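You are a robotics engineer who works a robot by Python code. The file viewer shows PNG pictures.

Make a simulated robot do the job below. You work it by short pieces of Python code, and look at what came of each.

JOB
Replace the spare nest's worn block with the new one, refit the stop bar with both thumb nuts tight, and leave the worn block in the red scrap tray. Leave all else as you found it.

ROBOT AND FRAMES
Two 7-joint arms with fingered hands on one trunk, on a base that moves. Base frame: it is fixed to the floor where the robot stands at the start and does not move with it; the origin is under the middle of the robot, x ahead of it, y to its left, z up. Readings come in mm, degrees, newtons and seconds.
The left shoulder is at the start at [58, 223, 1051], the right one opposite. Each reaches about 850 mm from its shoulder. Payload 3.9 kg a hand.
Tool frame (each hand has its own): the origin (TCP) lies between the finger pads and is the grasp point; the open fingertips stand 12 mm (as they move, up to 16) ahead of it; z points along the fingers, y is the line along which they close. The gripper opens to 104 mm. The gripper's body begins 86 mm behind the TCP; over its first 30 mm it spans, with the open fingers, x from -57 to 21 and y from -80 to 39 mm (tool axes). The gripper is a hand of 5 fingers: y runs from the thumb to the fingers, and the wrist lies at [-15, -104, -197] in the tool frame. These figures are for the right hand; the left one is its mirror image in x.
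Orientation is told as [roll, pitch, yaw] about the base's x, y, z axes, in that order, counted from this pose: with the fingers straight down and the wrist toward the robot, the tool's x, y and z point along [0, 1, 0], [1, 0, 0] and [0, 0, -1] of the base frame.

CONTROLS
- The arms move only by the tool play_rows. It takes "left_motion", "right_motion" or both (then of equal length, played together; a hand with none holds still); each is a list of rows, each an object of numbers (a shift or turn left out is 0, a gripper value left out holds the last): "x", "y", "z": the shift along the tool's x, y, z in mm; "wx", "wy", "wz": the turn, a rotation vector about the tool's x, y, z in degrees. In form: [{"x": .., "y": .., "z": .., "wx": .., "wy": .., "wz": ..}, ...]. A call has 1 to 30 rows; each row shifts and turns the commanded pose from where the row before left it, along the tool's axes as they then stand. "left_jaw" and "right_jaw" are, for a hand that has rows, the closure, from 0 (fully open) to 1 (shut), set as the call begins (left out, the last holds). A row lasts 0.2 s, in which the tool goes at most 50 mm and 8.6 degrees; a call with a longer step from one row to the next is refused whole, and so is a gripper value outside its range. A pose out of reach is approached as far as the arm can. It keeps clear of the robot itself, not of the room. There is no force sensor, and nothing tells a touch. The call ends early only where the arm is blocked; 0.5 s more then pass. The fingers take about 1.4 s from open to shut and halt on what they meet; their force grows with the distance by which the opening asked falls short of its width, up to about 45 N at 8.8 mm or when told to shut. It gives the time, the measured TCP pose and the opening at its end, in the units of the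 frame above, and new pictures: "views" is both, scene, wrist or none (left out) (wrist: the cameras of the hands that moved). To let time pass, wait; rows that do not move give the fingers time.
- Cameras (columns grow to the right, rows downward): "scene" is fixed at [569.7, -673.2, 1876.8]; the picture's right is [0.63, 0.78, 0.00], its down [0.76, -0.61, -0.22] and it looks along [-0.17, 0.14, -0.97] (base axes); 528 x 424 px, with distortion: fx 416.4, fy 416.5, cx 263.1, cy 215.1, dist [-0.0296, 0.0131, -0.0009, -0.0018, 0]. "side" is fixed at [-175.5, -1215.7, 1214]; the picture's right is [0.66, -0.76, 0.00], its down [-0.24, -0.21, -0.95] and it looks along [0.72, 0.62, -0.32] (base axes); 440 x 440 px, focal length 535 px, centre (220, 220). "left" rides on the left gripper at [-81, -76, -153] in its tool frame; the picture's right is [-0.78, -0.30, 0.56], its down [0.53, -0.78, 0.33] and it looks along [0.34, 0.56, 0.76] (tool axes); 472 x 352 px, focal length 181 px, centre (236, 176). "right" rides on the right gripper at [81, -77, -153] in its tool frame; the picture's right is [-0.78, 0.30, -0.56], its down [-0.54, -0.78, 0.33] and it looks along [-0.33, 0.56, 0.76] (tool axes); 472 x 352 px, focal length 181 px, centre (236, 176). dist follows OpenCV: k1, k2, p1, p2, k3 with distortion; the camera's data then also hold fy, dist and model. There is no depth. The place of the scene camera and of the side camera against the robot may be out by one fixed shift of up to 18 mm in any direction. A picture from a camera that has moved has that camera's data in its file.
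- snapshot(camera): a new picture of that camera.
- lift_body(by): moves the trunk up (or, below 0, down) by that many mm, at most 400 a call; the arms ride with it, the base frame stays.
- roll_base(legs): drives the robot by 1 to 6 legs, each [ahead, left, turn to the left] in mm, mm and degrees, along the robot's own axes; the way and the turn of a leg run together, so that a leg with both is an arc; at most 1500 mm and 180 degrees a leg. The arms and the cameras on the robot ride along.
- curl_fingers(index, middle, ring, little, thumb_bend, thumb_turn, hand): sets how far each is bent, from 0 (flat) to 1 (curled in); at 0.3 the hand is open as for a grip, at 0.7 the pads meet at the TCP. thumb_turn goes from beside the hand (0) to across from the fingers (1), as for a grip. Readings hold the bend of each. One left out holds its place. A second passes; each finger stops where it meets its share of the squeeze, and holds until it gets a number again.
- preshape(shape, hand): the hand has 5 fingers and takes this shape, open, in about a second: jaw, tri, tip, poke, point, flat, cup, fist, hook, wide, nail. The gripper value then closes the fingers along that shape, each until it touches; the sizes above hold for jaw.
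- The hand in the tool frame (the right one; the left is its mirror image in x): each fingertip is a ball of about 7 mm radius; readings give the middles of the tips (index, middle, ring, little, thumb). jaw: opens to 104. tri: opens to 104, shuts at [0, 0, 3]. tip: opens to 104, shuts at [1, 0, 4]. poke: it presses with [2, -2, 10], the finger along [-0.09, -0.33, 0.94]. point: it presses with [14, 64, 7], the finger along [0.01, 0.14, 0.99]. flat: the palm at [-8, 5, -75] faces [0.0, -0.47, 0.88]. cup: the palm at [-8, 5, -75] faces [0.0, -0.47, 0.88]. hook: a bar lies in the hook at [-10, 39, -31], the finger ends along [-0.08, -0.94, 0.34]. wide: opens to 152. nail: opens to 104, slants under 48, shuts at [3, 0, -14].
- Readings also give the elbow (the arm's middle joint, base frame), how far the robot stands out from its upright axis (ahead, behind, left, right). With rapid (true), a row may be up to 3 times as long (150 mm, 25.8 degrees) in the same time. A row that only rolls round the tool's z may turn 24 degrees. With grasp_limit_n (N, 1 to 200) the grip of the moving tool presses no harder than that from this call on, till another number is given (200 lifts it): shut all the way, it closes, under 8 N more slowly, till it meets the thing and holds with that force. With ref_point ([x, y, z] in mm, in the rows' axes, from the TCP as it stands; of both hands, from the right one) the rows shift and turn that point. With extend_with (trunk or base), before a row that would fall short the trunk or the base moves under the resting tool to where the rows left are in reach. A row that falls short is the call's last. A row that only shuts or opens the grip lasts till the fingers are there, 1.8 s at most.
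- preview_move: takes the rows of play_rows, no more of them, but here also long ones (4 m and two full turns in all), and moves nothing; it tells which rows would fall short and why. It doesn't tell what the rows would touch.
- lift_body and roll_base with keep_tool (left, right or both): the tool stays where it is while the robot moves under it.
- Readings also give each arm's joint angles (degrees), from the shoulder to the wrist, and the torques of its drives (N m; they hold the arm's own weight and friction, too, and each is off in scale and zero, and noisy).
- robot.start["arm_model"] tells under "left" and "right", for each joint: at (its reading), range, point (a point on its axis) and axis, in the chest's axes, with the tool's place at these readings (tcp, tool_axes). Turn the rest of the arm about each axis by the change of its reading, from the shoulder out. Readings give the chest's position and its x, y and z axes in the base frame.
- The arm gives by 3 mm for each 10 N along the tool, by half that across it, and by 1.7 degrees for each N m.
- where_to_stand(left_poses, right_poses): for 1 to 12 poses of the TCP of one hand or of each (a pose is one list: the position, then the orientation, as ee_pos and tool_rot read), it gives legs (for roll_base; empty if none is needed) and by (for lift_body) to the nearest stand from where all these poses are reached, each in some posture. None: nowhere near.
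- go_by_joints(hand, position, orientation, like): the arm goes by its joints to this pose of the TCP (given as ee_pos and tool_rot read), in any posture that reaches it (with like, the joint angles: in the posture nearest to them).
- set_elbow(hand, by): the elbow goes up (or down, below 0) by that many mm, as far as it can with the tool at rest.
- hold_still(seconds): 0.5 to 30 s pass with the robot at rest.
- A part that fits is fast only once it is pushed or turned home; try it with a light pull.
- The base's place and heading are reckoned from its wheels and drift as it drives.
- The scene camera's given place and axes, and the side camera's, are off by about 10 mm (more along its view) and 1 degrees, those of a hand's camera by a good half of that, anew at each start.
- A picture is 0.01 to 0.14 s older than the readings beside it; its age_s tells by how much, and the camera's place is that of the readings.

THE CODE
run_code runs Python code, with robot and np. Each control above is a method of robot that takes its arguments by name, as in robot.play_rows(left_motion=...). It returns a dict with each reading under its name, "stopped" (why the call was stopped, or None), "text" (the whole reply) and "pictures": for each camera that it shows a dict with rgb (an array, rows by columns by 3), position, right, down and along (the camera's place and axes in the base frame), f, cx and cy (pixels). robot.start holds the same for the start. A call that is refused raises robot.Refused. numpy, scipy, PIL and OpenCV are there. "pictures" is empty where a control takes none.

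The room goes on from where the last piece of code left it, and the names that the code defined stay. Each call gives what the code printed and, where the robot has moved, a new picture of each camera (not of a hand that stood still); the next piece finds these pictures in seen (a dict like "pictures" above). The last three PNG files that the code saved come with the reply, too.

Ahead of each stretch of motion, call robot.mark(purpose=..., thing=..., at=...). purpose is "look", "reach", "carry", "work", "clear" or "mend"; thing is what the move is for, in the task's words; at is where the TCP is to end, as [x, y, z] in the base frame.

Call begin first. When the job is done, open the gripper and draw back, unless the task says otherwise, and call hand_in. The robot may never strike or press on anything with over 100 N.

Request:
begin()

```text
The code runs in /workdir/runs/start0.
t: 0.0
left_ee_pos: [498.6, -68.6, 1083.0]
left_tool_rot: [0.0, -0.1, 0.0]
left_width: 103.6
left_shape: jaw
left_bend: [0.3, 0.3, 0.3, 0.3, 0.3, 0.97]
left_fingertips: [[-6.6, 58.3, 3.1], [10.8, 59.4, 3.8], [27.7, 59.6, 0.4], [43.0, 57.1, -18.7], [0.2, -58.9, 2.9]]
left_joint angles: [112.7, 1.2, -62.3, 85.0, 61.6, -112.4, 72.2]
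left_joint torques: [14.59, 1.44, 2.99, 0.6, -0.87, 0.23, -0.1]
left_elbow: [377.3, 212.8, 1136.2]
right_ee_pos: [310.2, -381.4, 1035.0]
right_tool_rot: [0.1, -0.1, 0.0]
right_width: 104.0
right_shape: jaw
right_bend: [0.3, 0.3, 0.3, 0.3, 0.3, 0.97]
right_fingertips: [[6.3, 58.2, 2.0], [-11.1, 58.6, 4.0], [-27.7, 59.2, 0.4], [-42.9, 56.7, -19.0], [0.0, -58.9, 2.1]]
right_joint angles: [56.0, 133.7, -24.2, 132.9, 119.2, -55.3, 20.2]
right_joint torques: [-0.01, 6.44, 4.77, -4.51, -0.2, 0.74, 0.01]
right_elbow: [-86.0, -464.7, 1217.5]
trunk travel left (down, up): [-175.0, 216.0]
robot x, y, heading: [0.5, 0.1, 0.2]
stands out: [575.0, 424.0, 286.0, 544.0]
chest position: [19.7, -1.6, 1056.8]
chest axes: [[0.9859, 0.0003, -0.1671], [0.0, 1.0, 0.002], [0.1671, -0.002, 0.9859]]
at 0 s; pictures: scene, right, left, side
```

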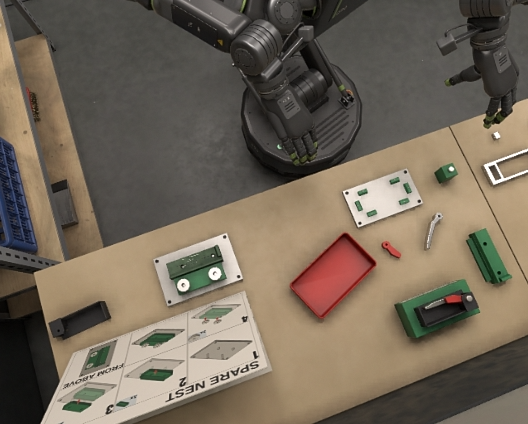

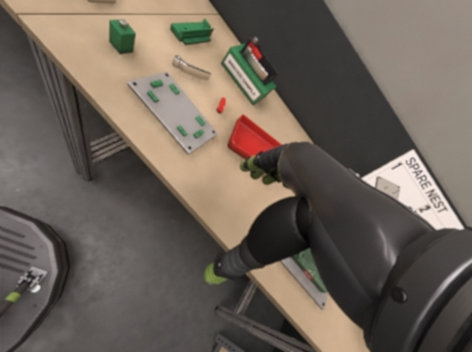

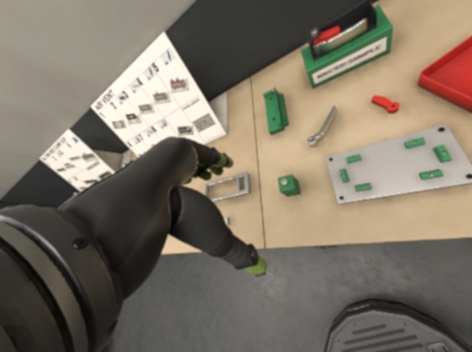

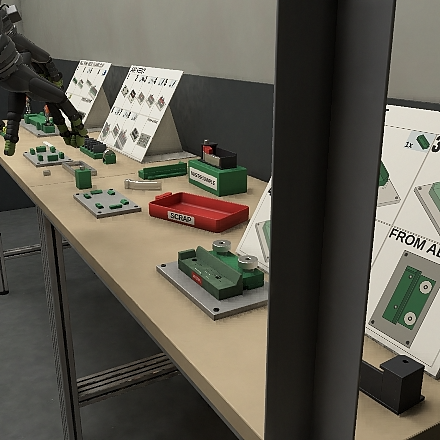

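```python
from PIL import Image
import cv2, json
print(robot.start.keys())
P=robot.start['pictures']
for k,v in P.items():
    print(k,{a:(b if a!='rgb' else b.shape) for a,b in v.items()})
def up(pic,box,s,name,rot=0):
    im=Image.fromarray(pic['rgb'] if isinstance(pic,dict) else pic).crop(box)
    im=im.resize((im.width*s,im.height*s),Image.LANCZOS)
    if rot: im=im.rotate(rot,expand=True,resample=Image.BICUBIC)
    im.save(name)
up(P['scene'],(30,210,290,424),5,'a.png',180)
up(P['scene'],(280,110,528,350),5,'b.png')
up(P['side'],(130,120,440,440),4,'c.png')
print(robot.start['arm_model'])
```

```text
dict_keys(['stopped', 'text', 't', 'left_ee_pos', 'left_tool_rot', 'left_width', 'left_shape', 'left_bend', 'left_fingertips', 'left_joint angles', 'left_joint torques', 'left_elbow', 'right_ee_pos', 'right_tool_rot', 'right_width', 'right_shape', 'right_bend', 'right_fingertips', 'right_joint angles', 'right_joint torques', 'right_elbow', 'trunk travel left (down, up)', 'robot x, y, heading', 'stands out', 'chest position', 'chest axes', 'pictures', 'arm_model'])
scene {'position': array([ 569.7, -673.2, 1876.8]), 'right': array([0.629 , 0.7774, 0.    ]), 'down': array([ 0.7579, -0.6132, -0.2224]), 'along': array([-0.1729,  0.1399, -0.9749]), 'f': 416.4, 'cx': 263.1, 'cy': 215.1, 'fy': 416.5, 'dist': array([-0.0296,  0.0131, -0.0009, -0.0018,  0.    ]), 'model': 'radial', 'age_s': 0.07, 'rgb': (424, 528, 3)}
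right {'position': array([ 232.5, -299.1, 1185.3]), 'right': array([ 0.2962, -0.7765,  0.5561]), 'down': array([-0.7774, -0.5342, -0.3318]), 'along': array([ 0.5548, -0.3341, -0.762 ]), 'f': 181.2, 'cx': 236.0, 'cy': 176.0, 'age_s': 0.022, 'rgb': (352, 472, 3)}
left {'position': array([ 423.9, -151.3, 1235.2]), 'right': array([-0.297 , -0.776 , -0.5565]), 'down': array([-0.7769,  0.5353, -0.3317]), 'along': array([ 0.5552,  0.3338, -0.7618]), 'f': 181.2, 'cx': 236.0, 'cy': 176.0, 'age_s': 0.044, 'rgb': (352, 472, 3)}
side {'position': array([ -175.5, -1215.7,  1214. ]), 'right': array([ 0.6552, -0.7554,  0.    ]), 'down': array([-0.2427, -0.2105, -0.947 ]), 'along': array([ 0.7154,  0.6205, -0.3213]), 'f': 535.1, 'cx': 220.0, 'cy': 220.0, 'age_s': 0.067, 'rgb': (440, 440, 3)}
{'left': {'at': [112.7, 1.18, -62.27, 84.98, 61.62, -112.37, 72.17], 'range': [[-66.0, 170.0], [-23.0, 147.0], [-147.0, 147.0], [2.0, 144.0], [-164.0, 164.0], [-115.0, 115.0], [-172.0, 172.0]], 'point': [[39.4, 155.6, 0.2], [39.4, 225.2, 0.1], [130.0, 227.2, 38.1], [338.2, 214.3, 135.4], [349.0, 131.3, 187.8], [332.1, -49.5, 284.5], [372.1, -49.6, 246.7]], 'axis': [[-0.0003, -1.0, 0.002], [-0.3864, 0.0019, 0.9223], [-0.9221, -0.021, -0.3863], [0.3507, -0.4669, -0.8118], [0.082, 0.8788, -0.47], [-0.6541, -0.3084, -0.6907], [-0.7266, 0.0022, 0.687]], 'slides': [False, False, False, False, False, False, False], 'tcp': [468.0, -65.0, 107.5], 'tool_axes': [[0.0, 1.0, -0.0032], [0.986, 0.0005, 0.1668], [0.1668, -0.0031, -0.986]]}, 'right': {'at': [56.01, 133.7, -24.23, 132.88, 119.19, -55.32, 20.21], 'range': [[-66.0, 170.0], [-23.0, 147.0], [-147.0, 147.0], [2.0, 144.0], [-164.0, 164.0], [-115.0, 115.0], [-172.0, 172.0]], 'point': [[39.3, -151.4, 0.8], [39.3, -220.9, 1.0], [-17.1, -291.9, 39.0], [-133.4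, -463.1, 139.7], [-40.2, -450.1, 169.8], [153.8, -391.6, 204.7], [193.8, -391.7, 166.9]], 'axis': [[-0.0003, -1.0, 0.002], [-0.5586, -0.0014, -0.8294], [-0.5732, -0.722, 0.3874], [-0.3173, 0.6315, 0.7075], [0.9436, 0.2842, 0.1696], [0.2368, -0.9378, 0.2539], [0.727, -0.0023, -0.6866]], 'slides': [False, False, False, False, False, False, False], 'tcp': [289.8, -377.2, 27.7], 'tool_axes': [[0.0004, 1.0, -0.0029], [0.9859, 0.0001, 0.1674], [0.1674, -0.0029, -0.9859]]}}
at 0 s; pictures: a.png, b.png, c.png
```

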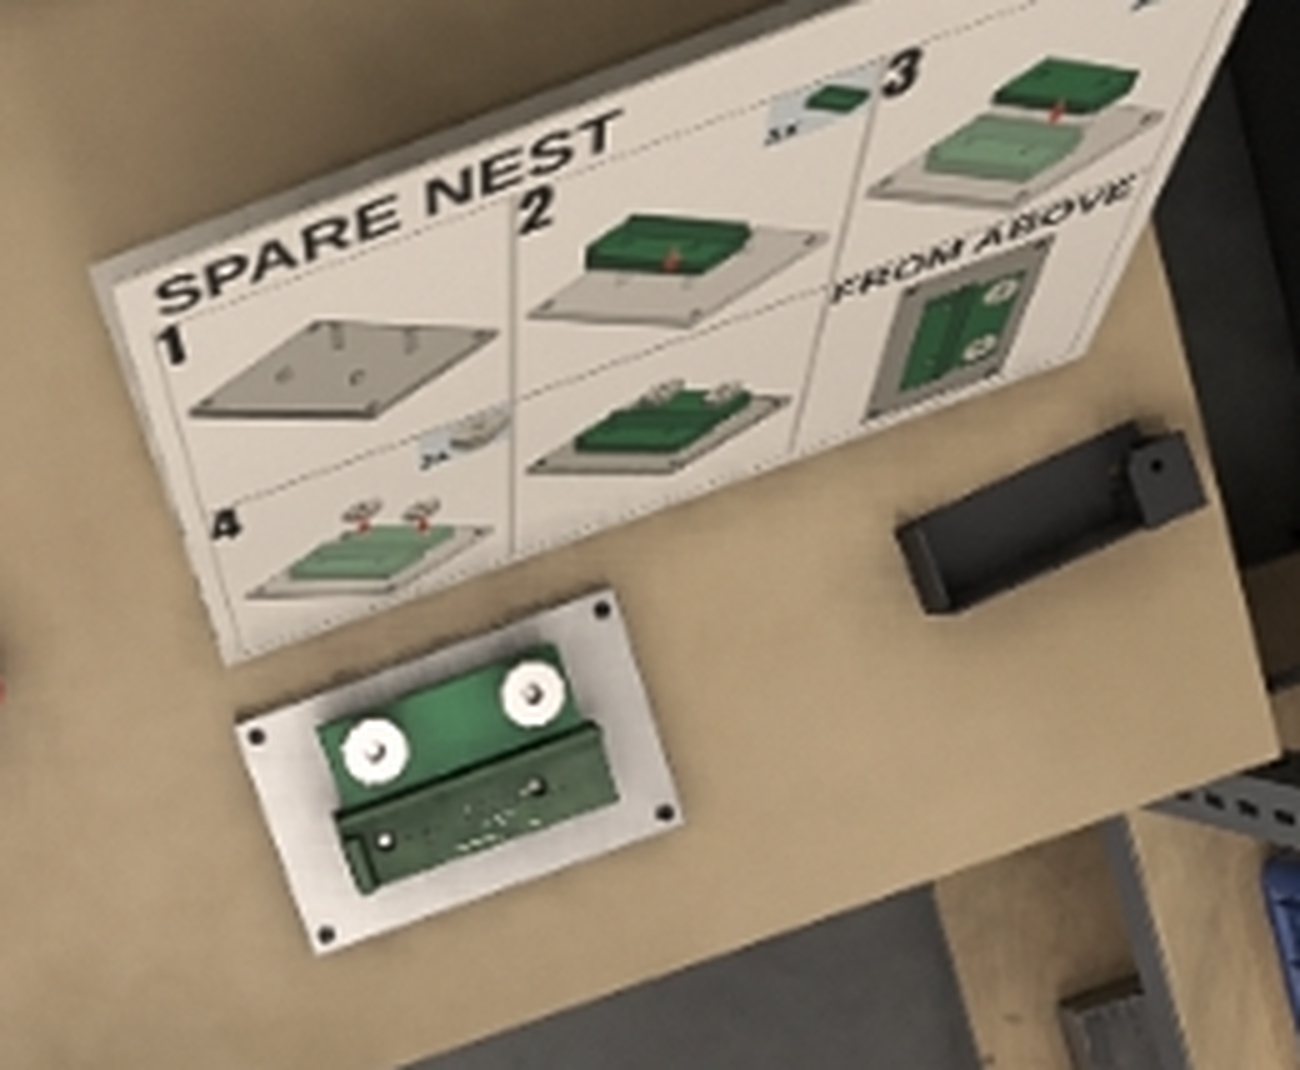

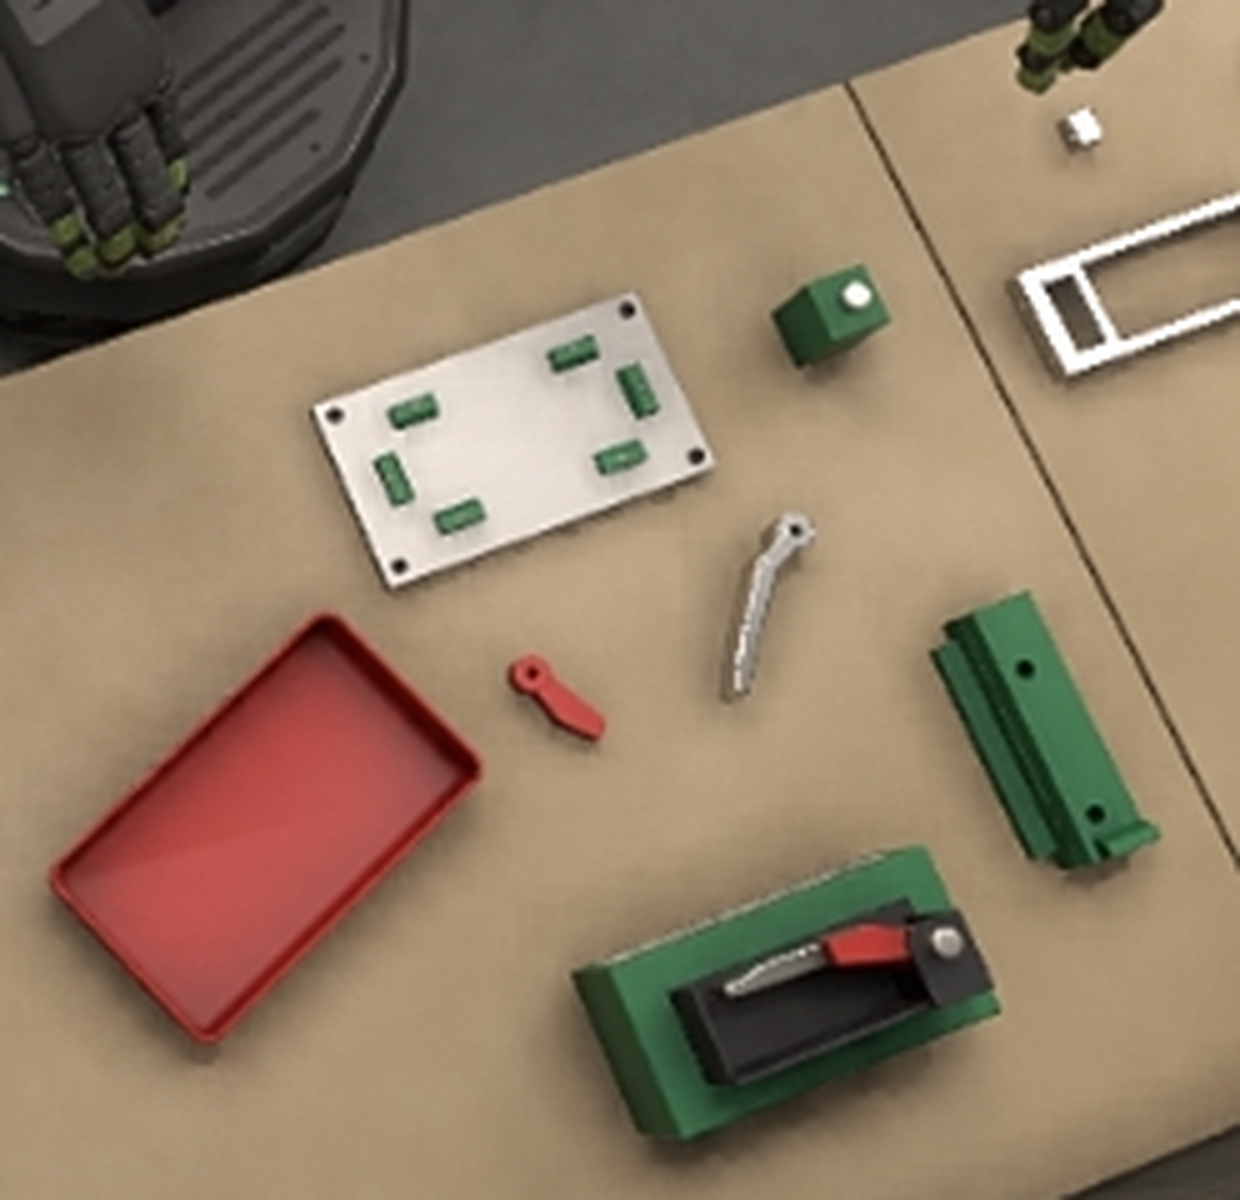

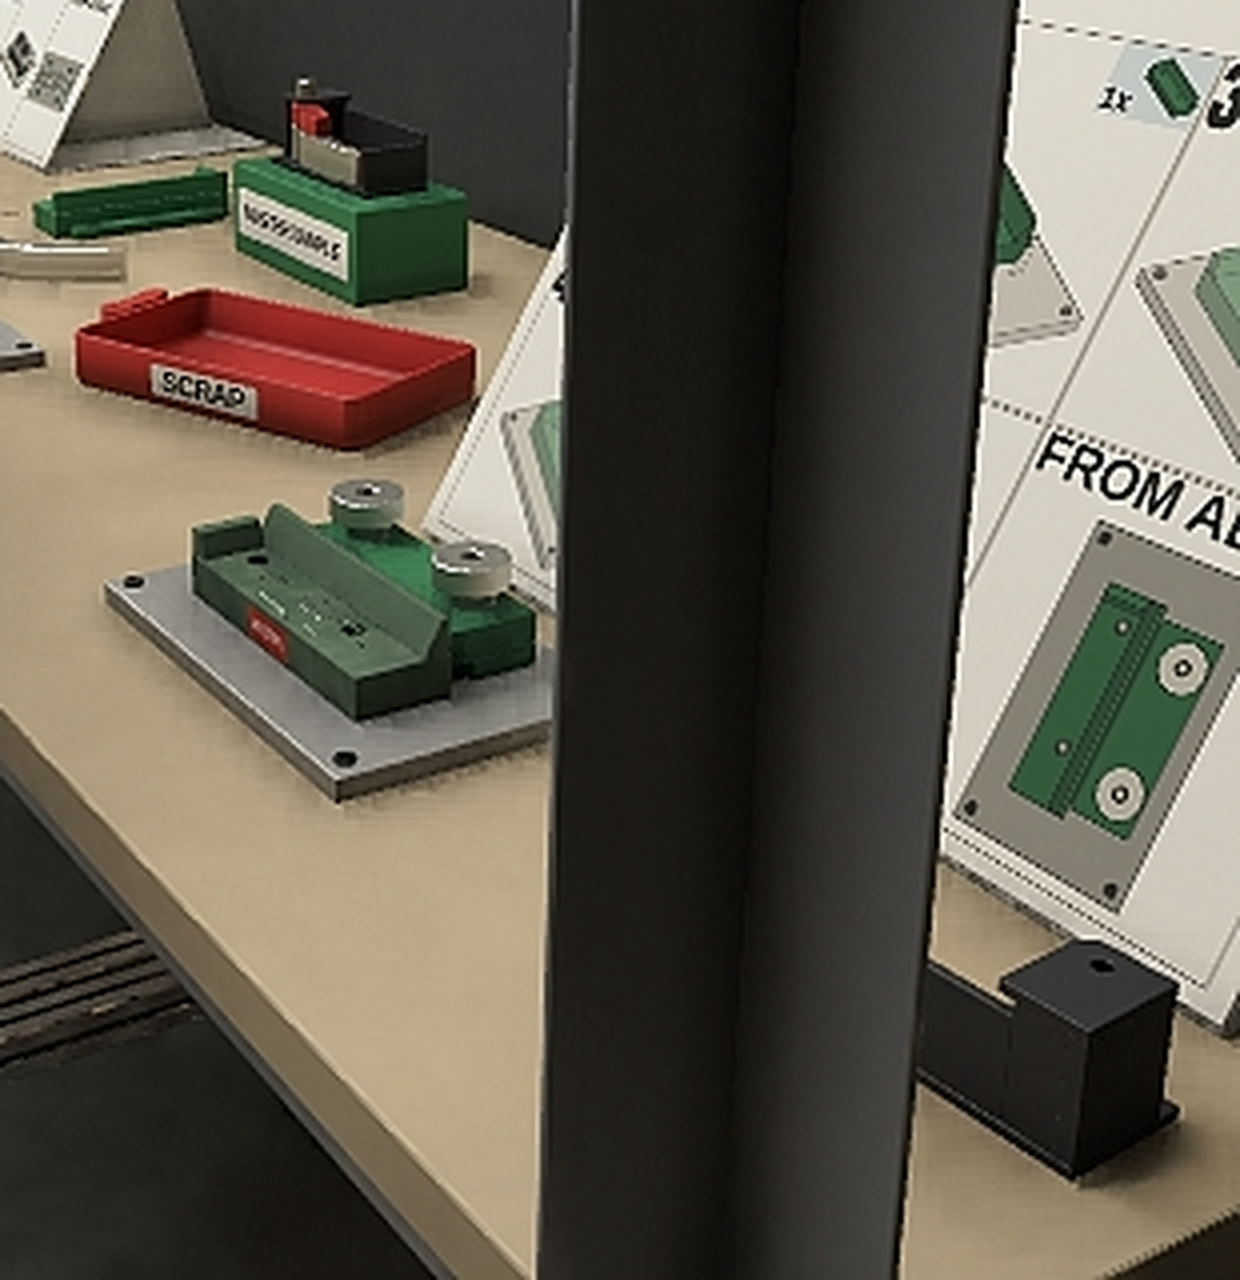

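```python
def avg(cam,n=8):
    ims=[]
    for i in range(n):
        r=robot.snapshot(camera=cam); p=r['pictures'][cam]; ims.append(p['rgb'].astype(float))
    p=dict(p); p['rgb']=np.clip(np.mean(ims,0)+.5,0,255).astype(np.uint8); p['std']=np.std(ims,0).mean()
    return p
S0=avg('scene'); D0=avg('side'); R0=avg('right'); L0=avg('left')
print(S0['std'],D0['std'],R0['std'])
def grid(pic,box,s,name,step=10,marks=None,gamma=1.0):
    from PIL import ImageDraw
    a=pic['rgb'] if isinstance(pic,dict) else pic
    if gamma!=1: a=(255*(a/255.)**gamma).astype(np.uint8)
    im=Image.fromarray(a).crop(box)
    im=im.resize((im.width*s,im.height*s),Image.BICUBIC)
    d=ImageDraw.Draw(im)
    if step:
      for x in range((box[0]//step+1)*step,box[2],step):
        X=(x-box[0]+.5)*s; d.line([(X,0),(X,8)],fill=(255,255,0)); d.text((X+2,8),str(x),fill=(255,255,0))
        for y in range((box[1]//step+1)*step,box[3],step):
            Y=(y-box[1]+.5)*s; d.ellipse([X-1,Y-1,X+1,Y+1],fill=(0,255,255))
      for y in range((box[1]//step+1)*step,box[3],step):
        Y=(y-box[1]+.5)*s; d.line([(0,Y),(8,Y)],fill=(255,255,0)); d.text((10,Y-5),str(y),fill=(255,255,0))
    if marks is not None:
        for m in marks:
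            m=np.atleast_2d(m); pts=[((u-box[0]+.5)*s,(v-box[1]+.5)*s) for u,v in m]
            if len(pts)==1:
                X,Y=pts[0]; d.line([(X-5,Y),(X+5,Y)],fill=(255,0,255)); d.line([(X,Y-5),(X,Y+5)],fill=(255,0,255))
            else: d.line(pts,fill=(255,0,255))
    im.save(name)
grid(S0,(145,222,255,315),12,'a.png')
grid(D0,(150,230,275,325),11,'b.png')
grid(S0,(455,218,525,295),14,'c.png')
```

```text
0.6964405364390615 0.6863896919326701 4.123614542339049
at 0 s; pictures: a.png, b.png, c.png
```

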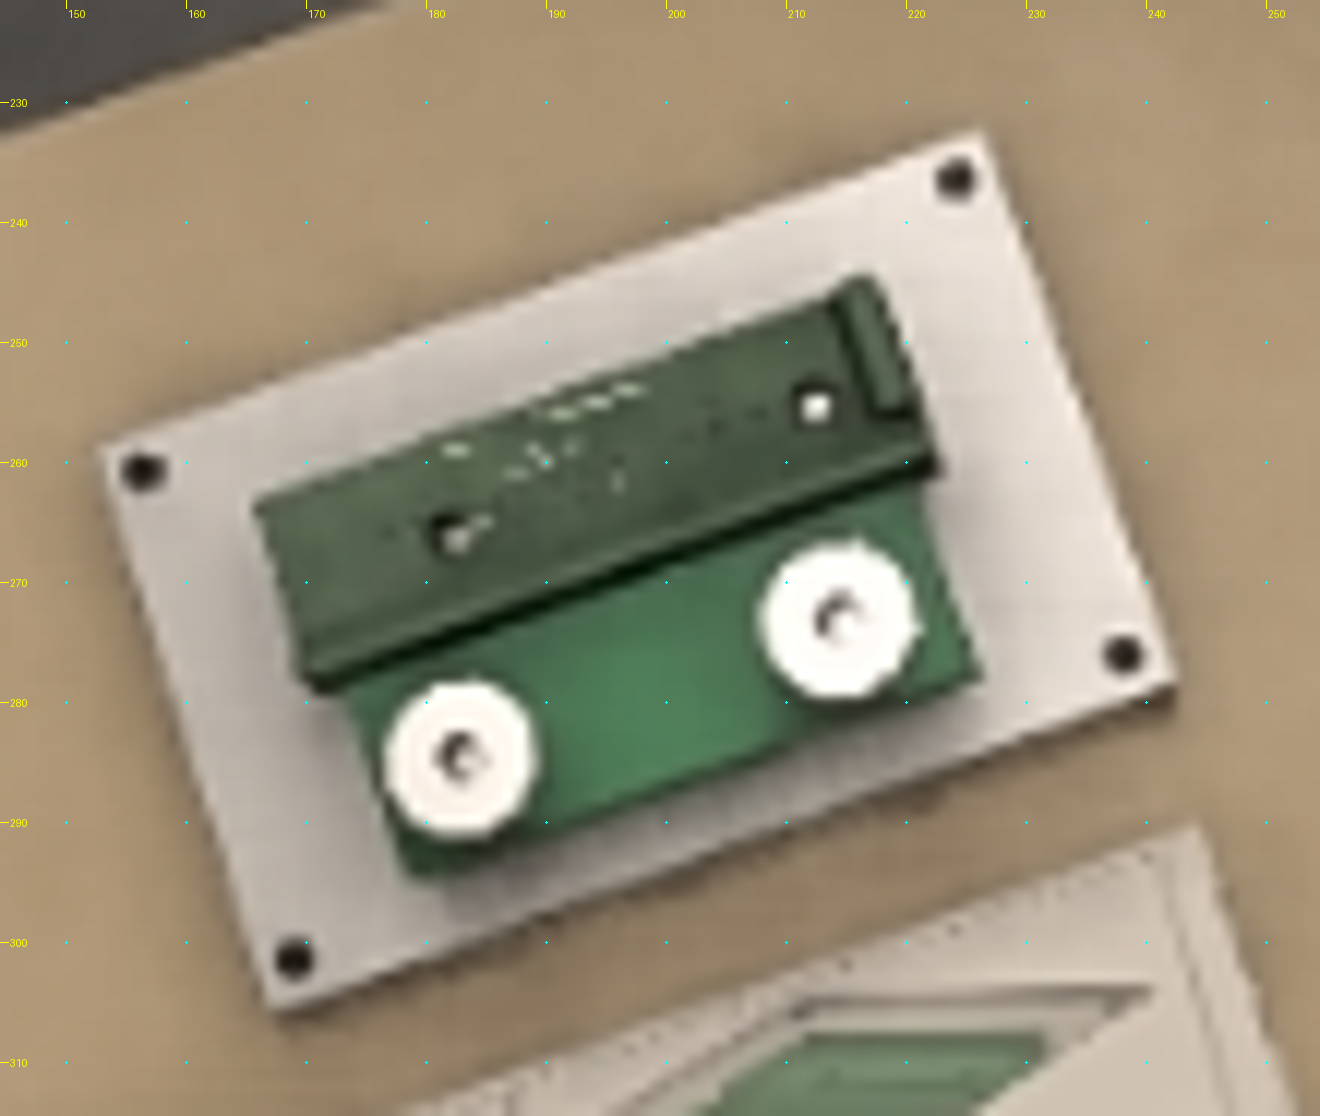

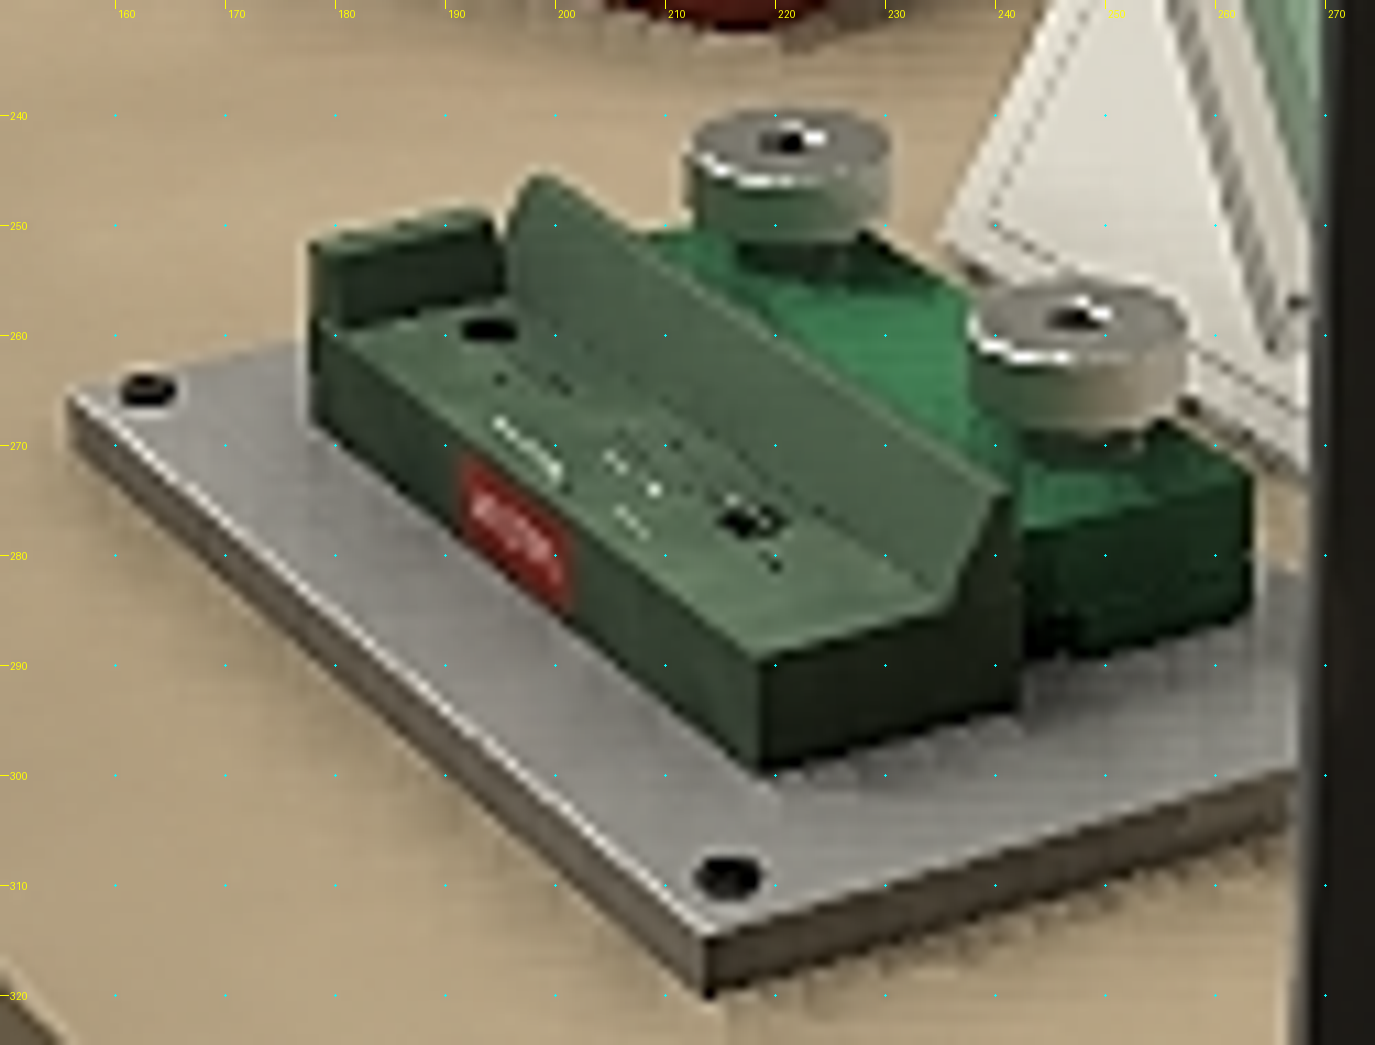

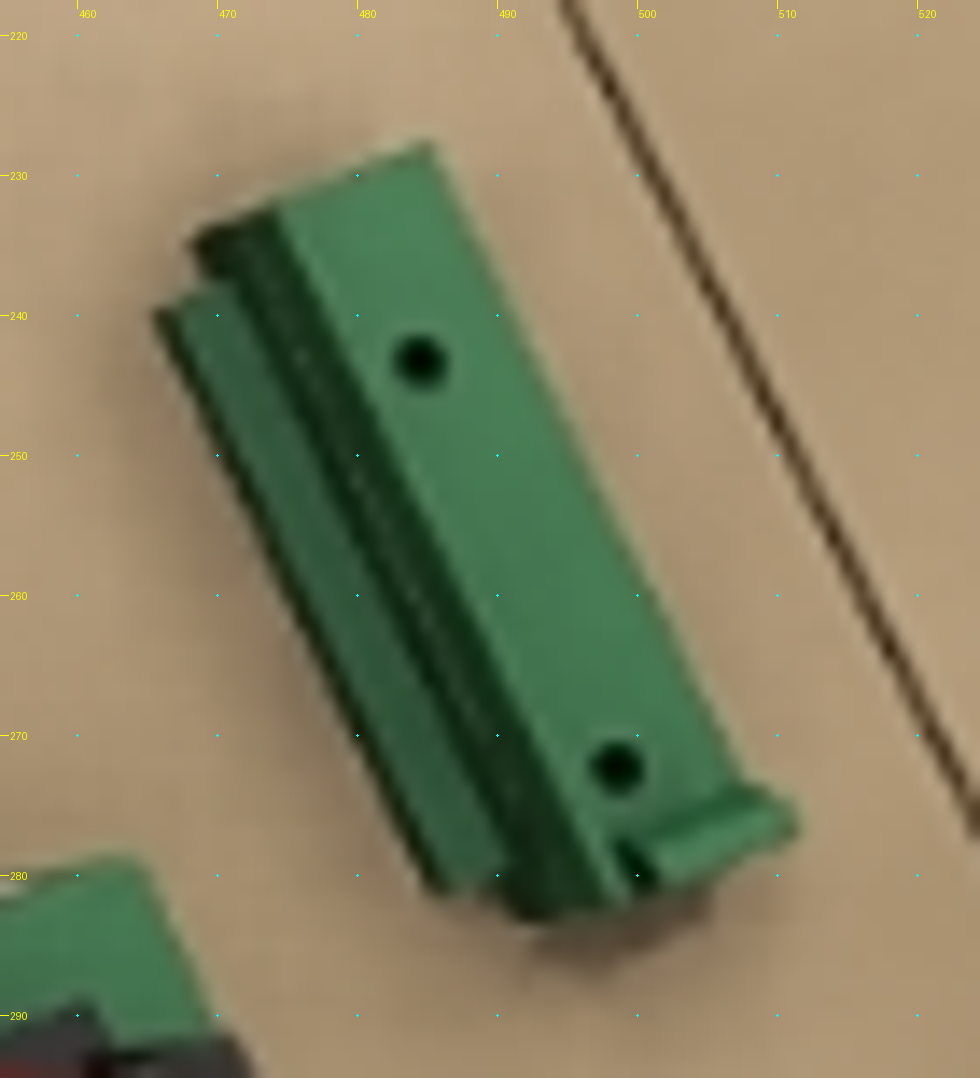

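```python
grid(R0,(100,0,290,170),7,'a.png')
grid(L0,(250,20,472,220),6,'b.png')
grid(D0,(60,130,260,240),7,'c.png')
```

```text
at 0 s; pictures: a.png, b.png, c.png
```

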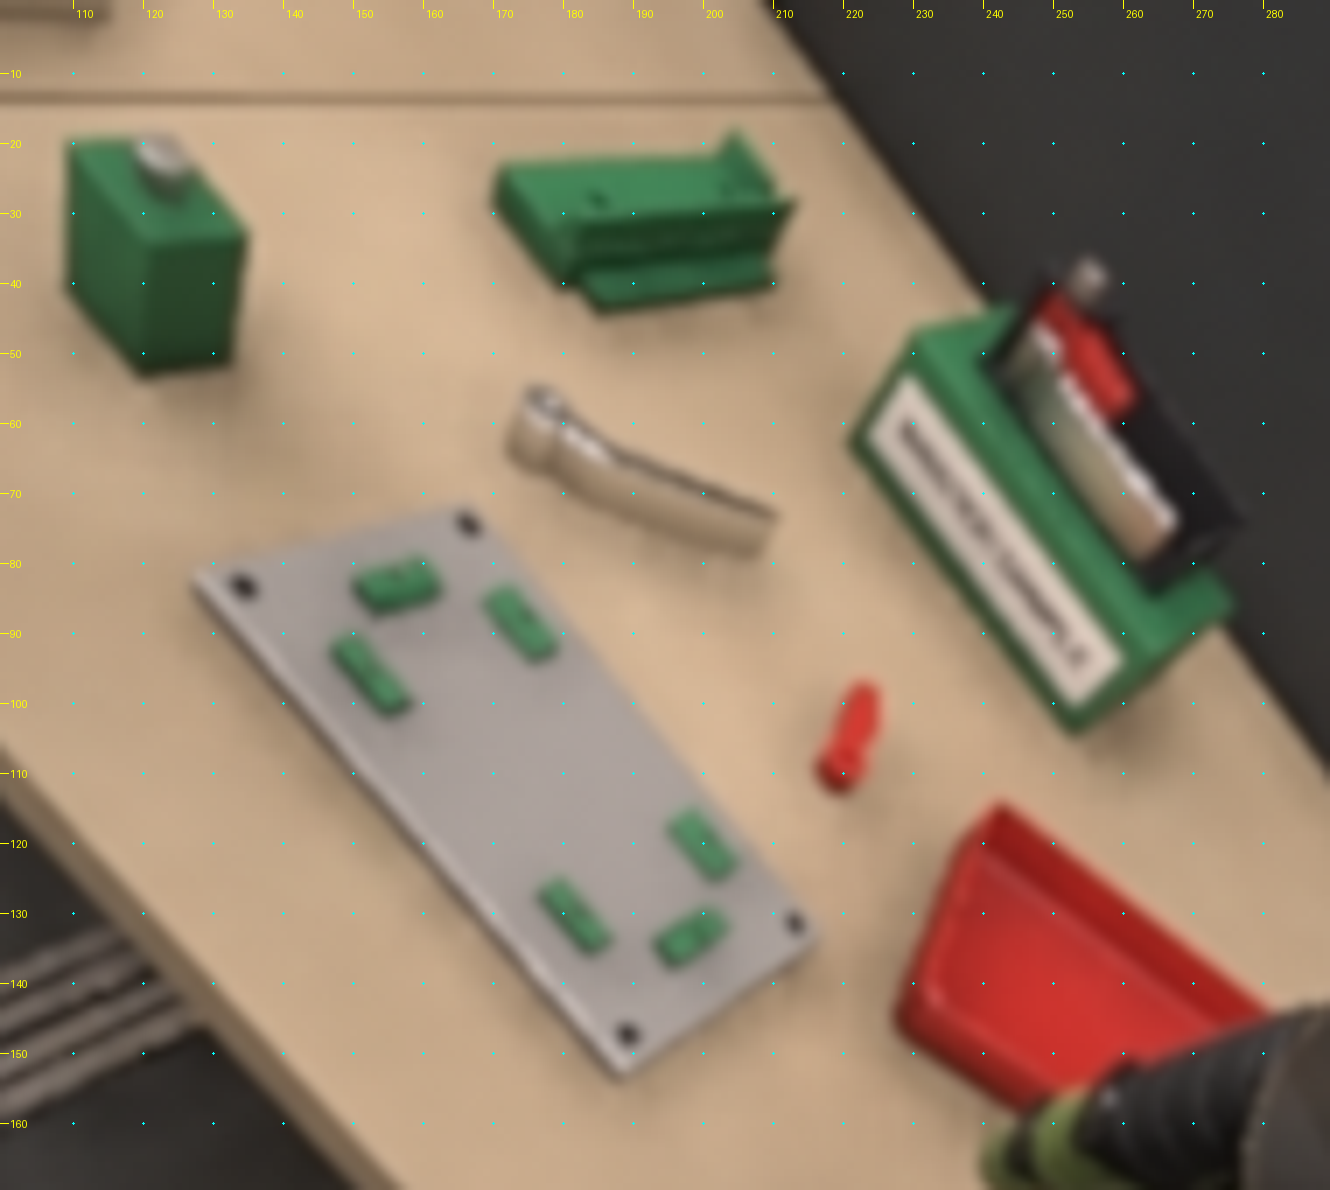

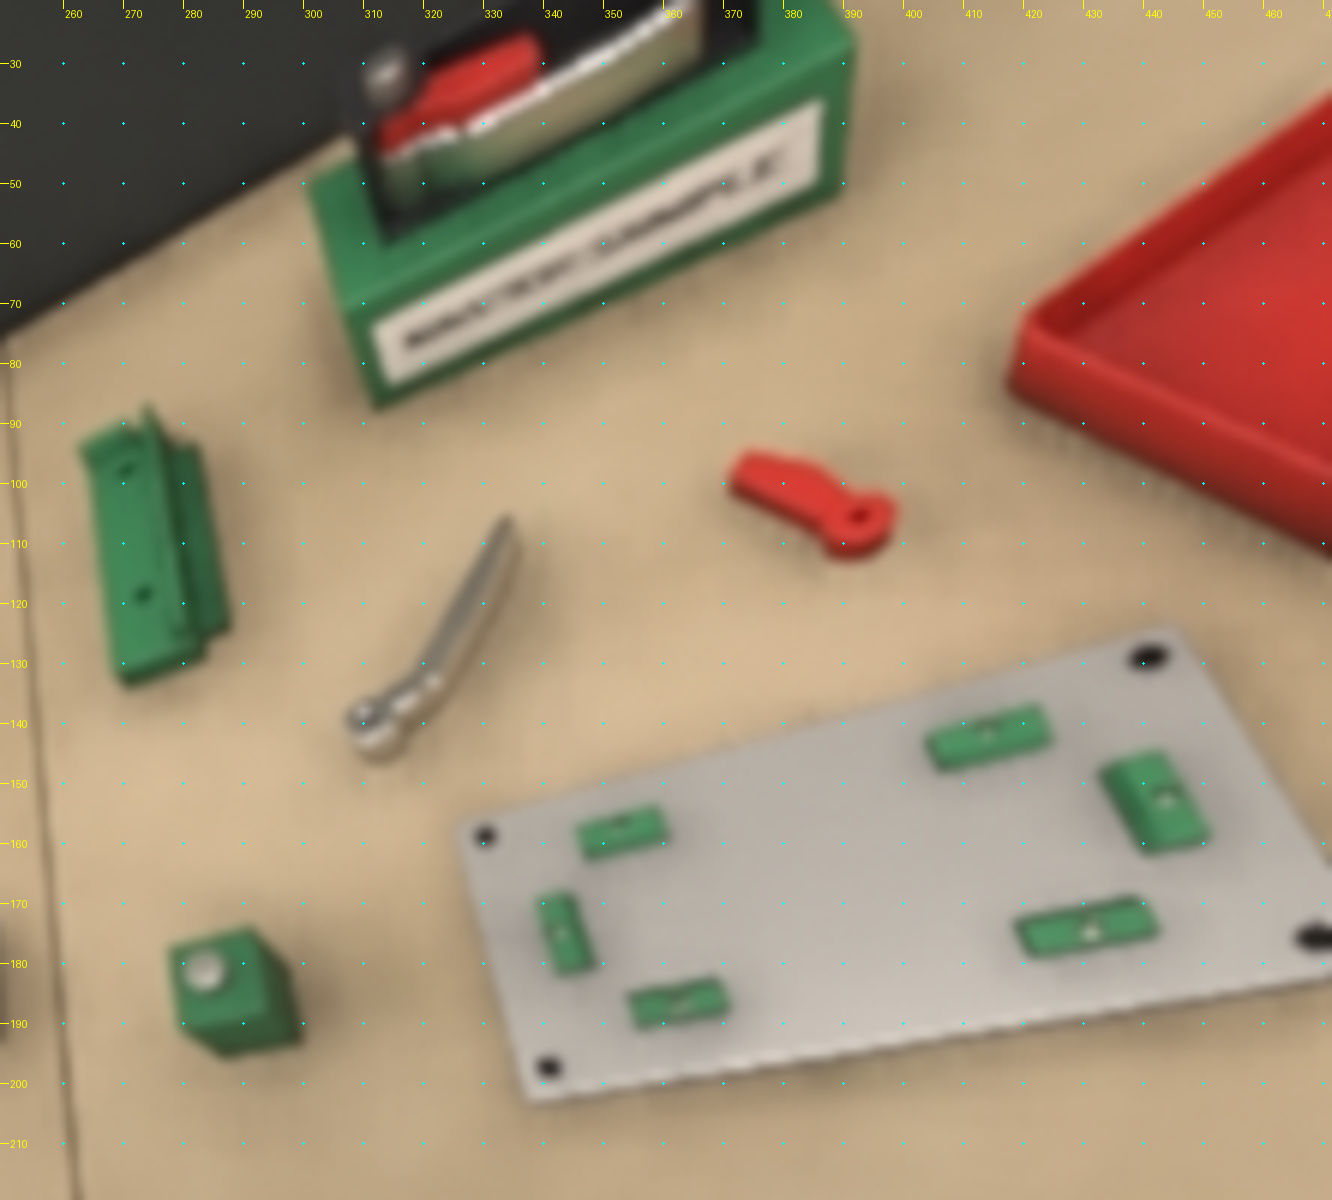

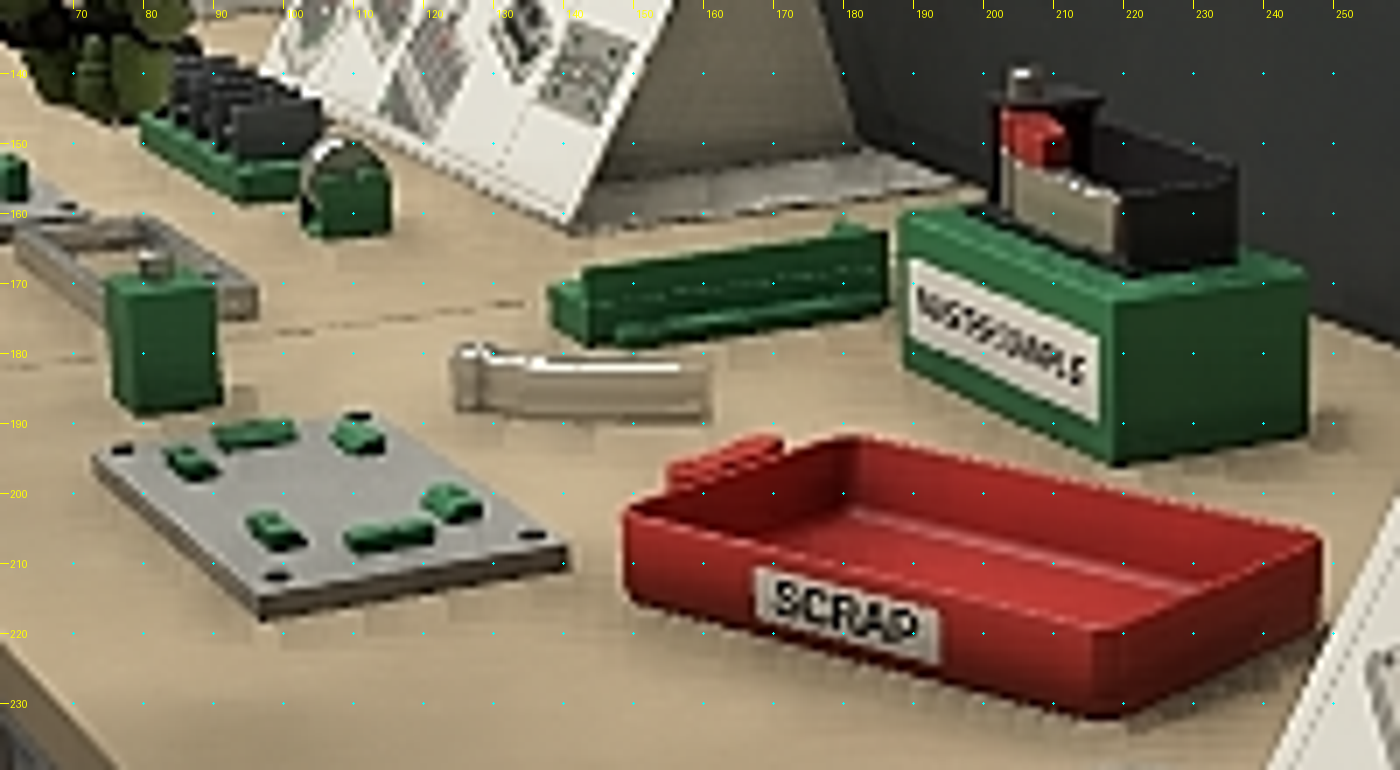

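```python
grid(S0,(335,155,465,265),10,'a.png')
grid(R0,(270,230,360,320),12,'b.png')
grid(D0,(130,150,200,190),18,'c.png')
```

```text
at 0 s; pictures: a.png, b.png, c.png
```

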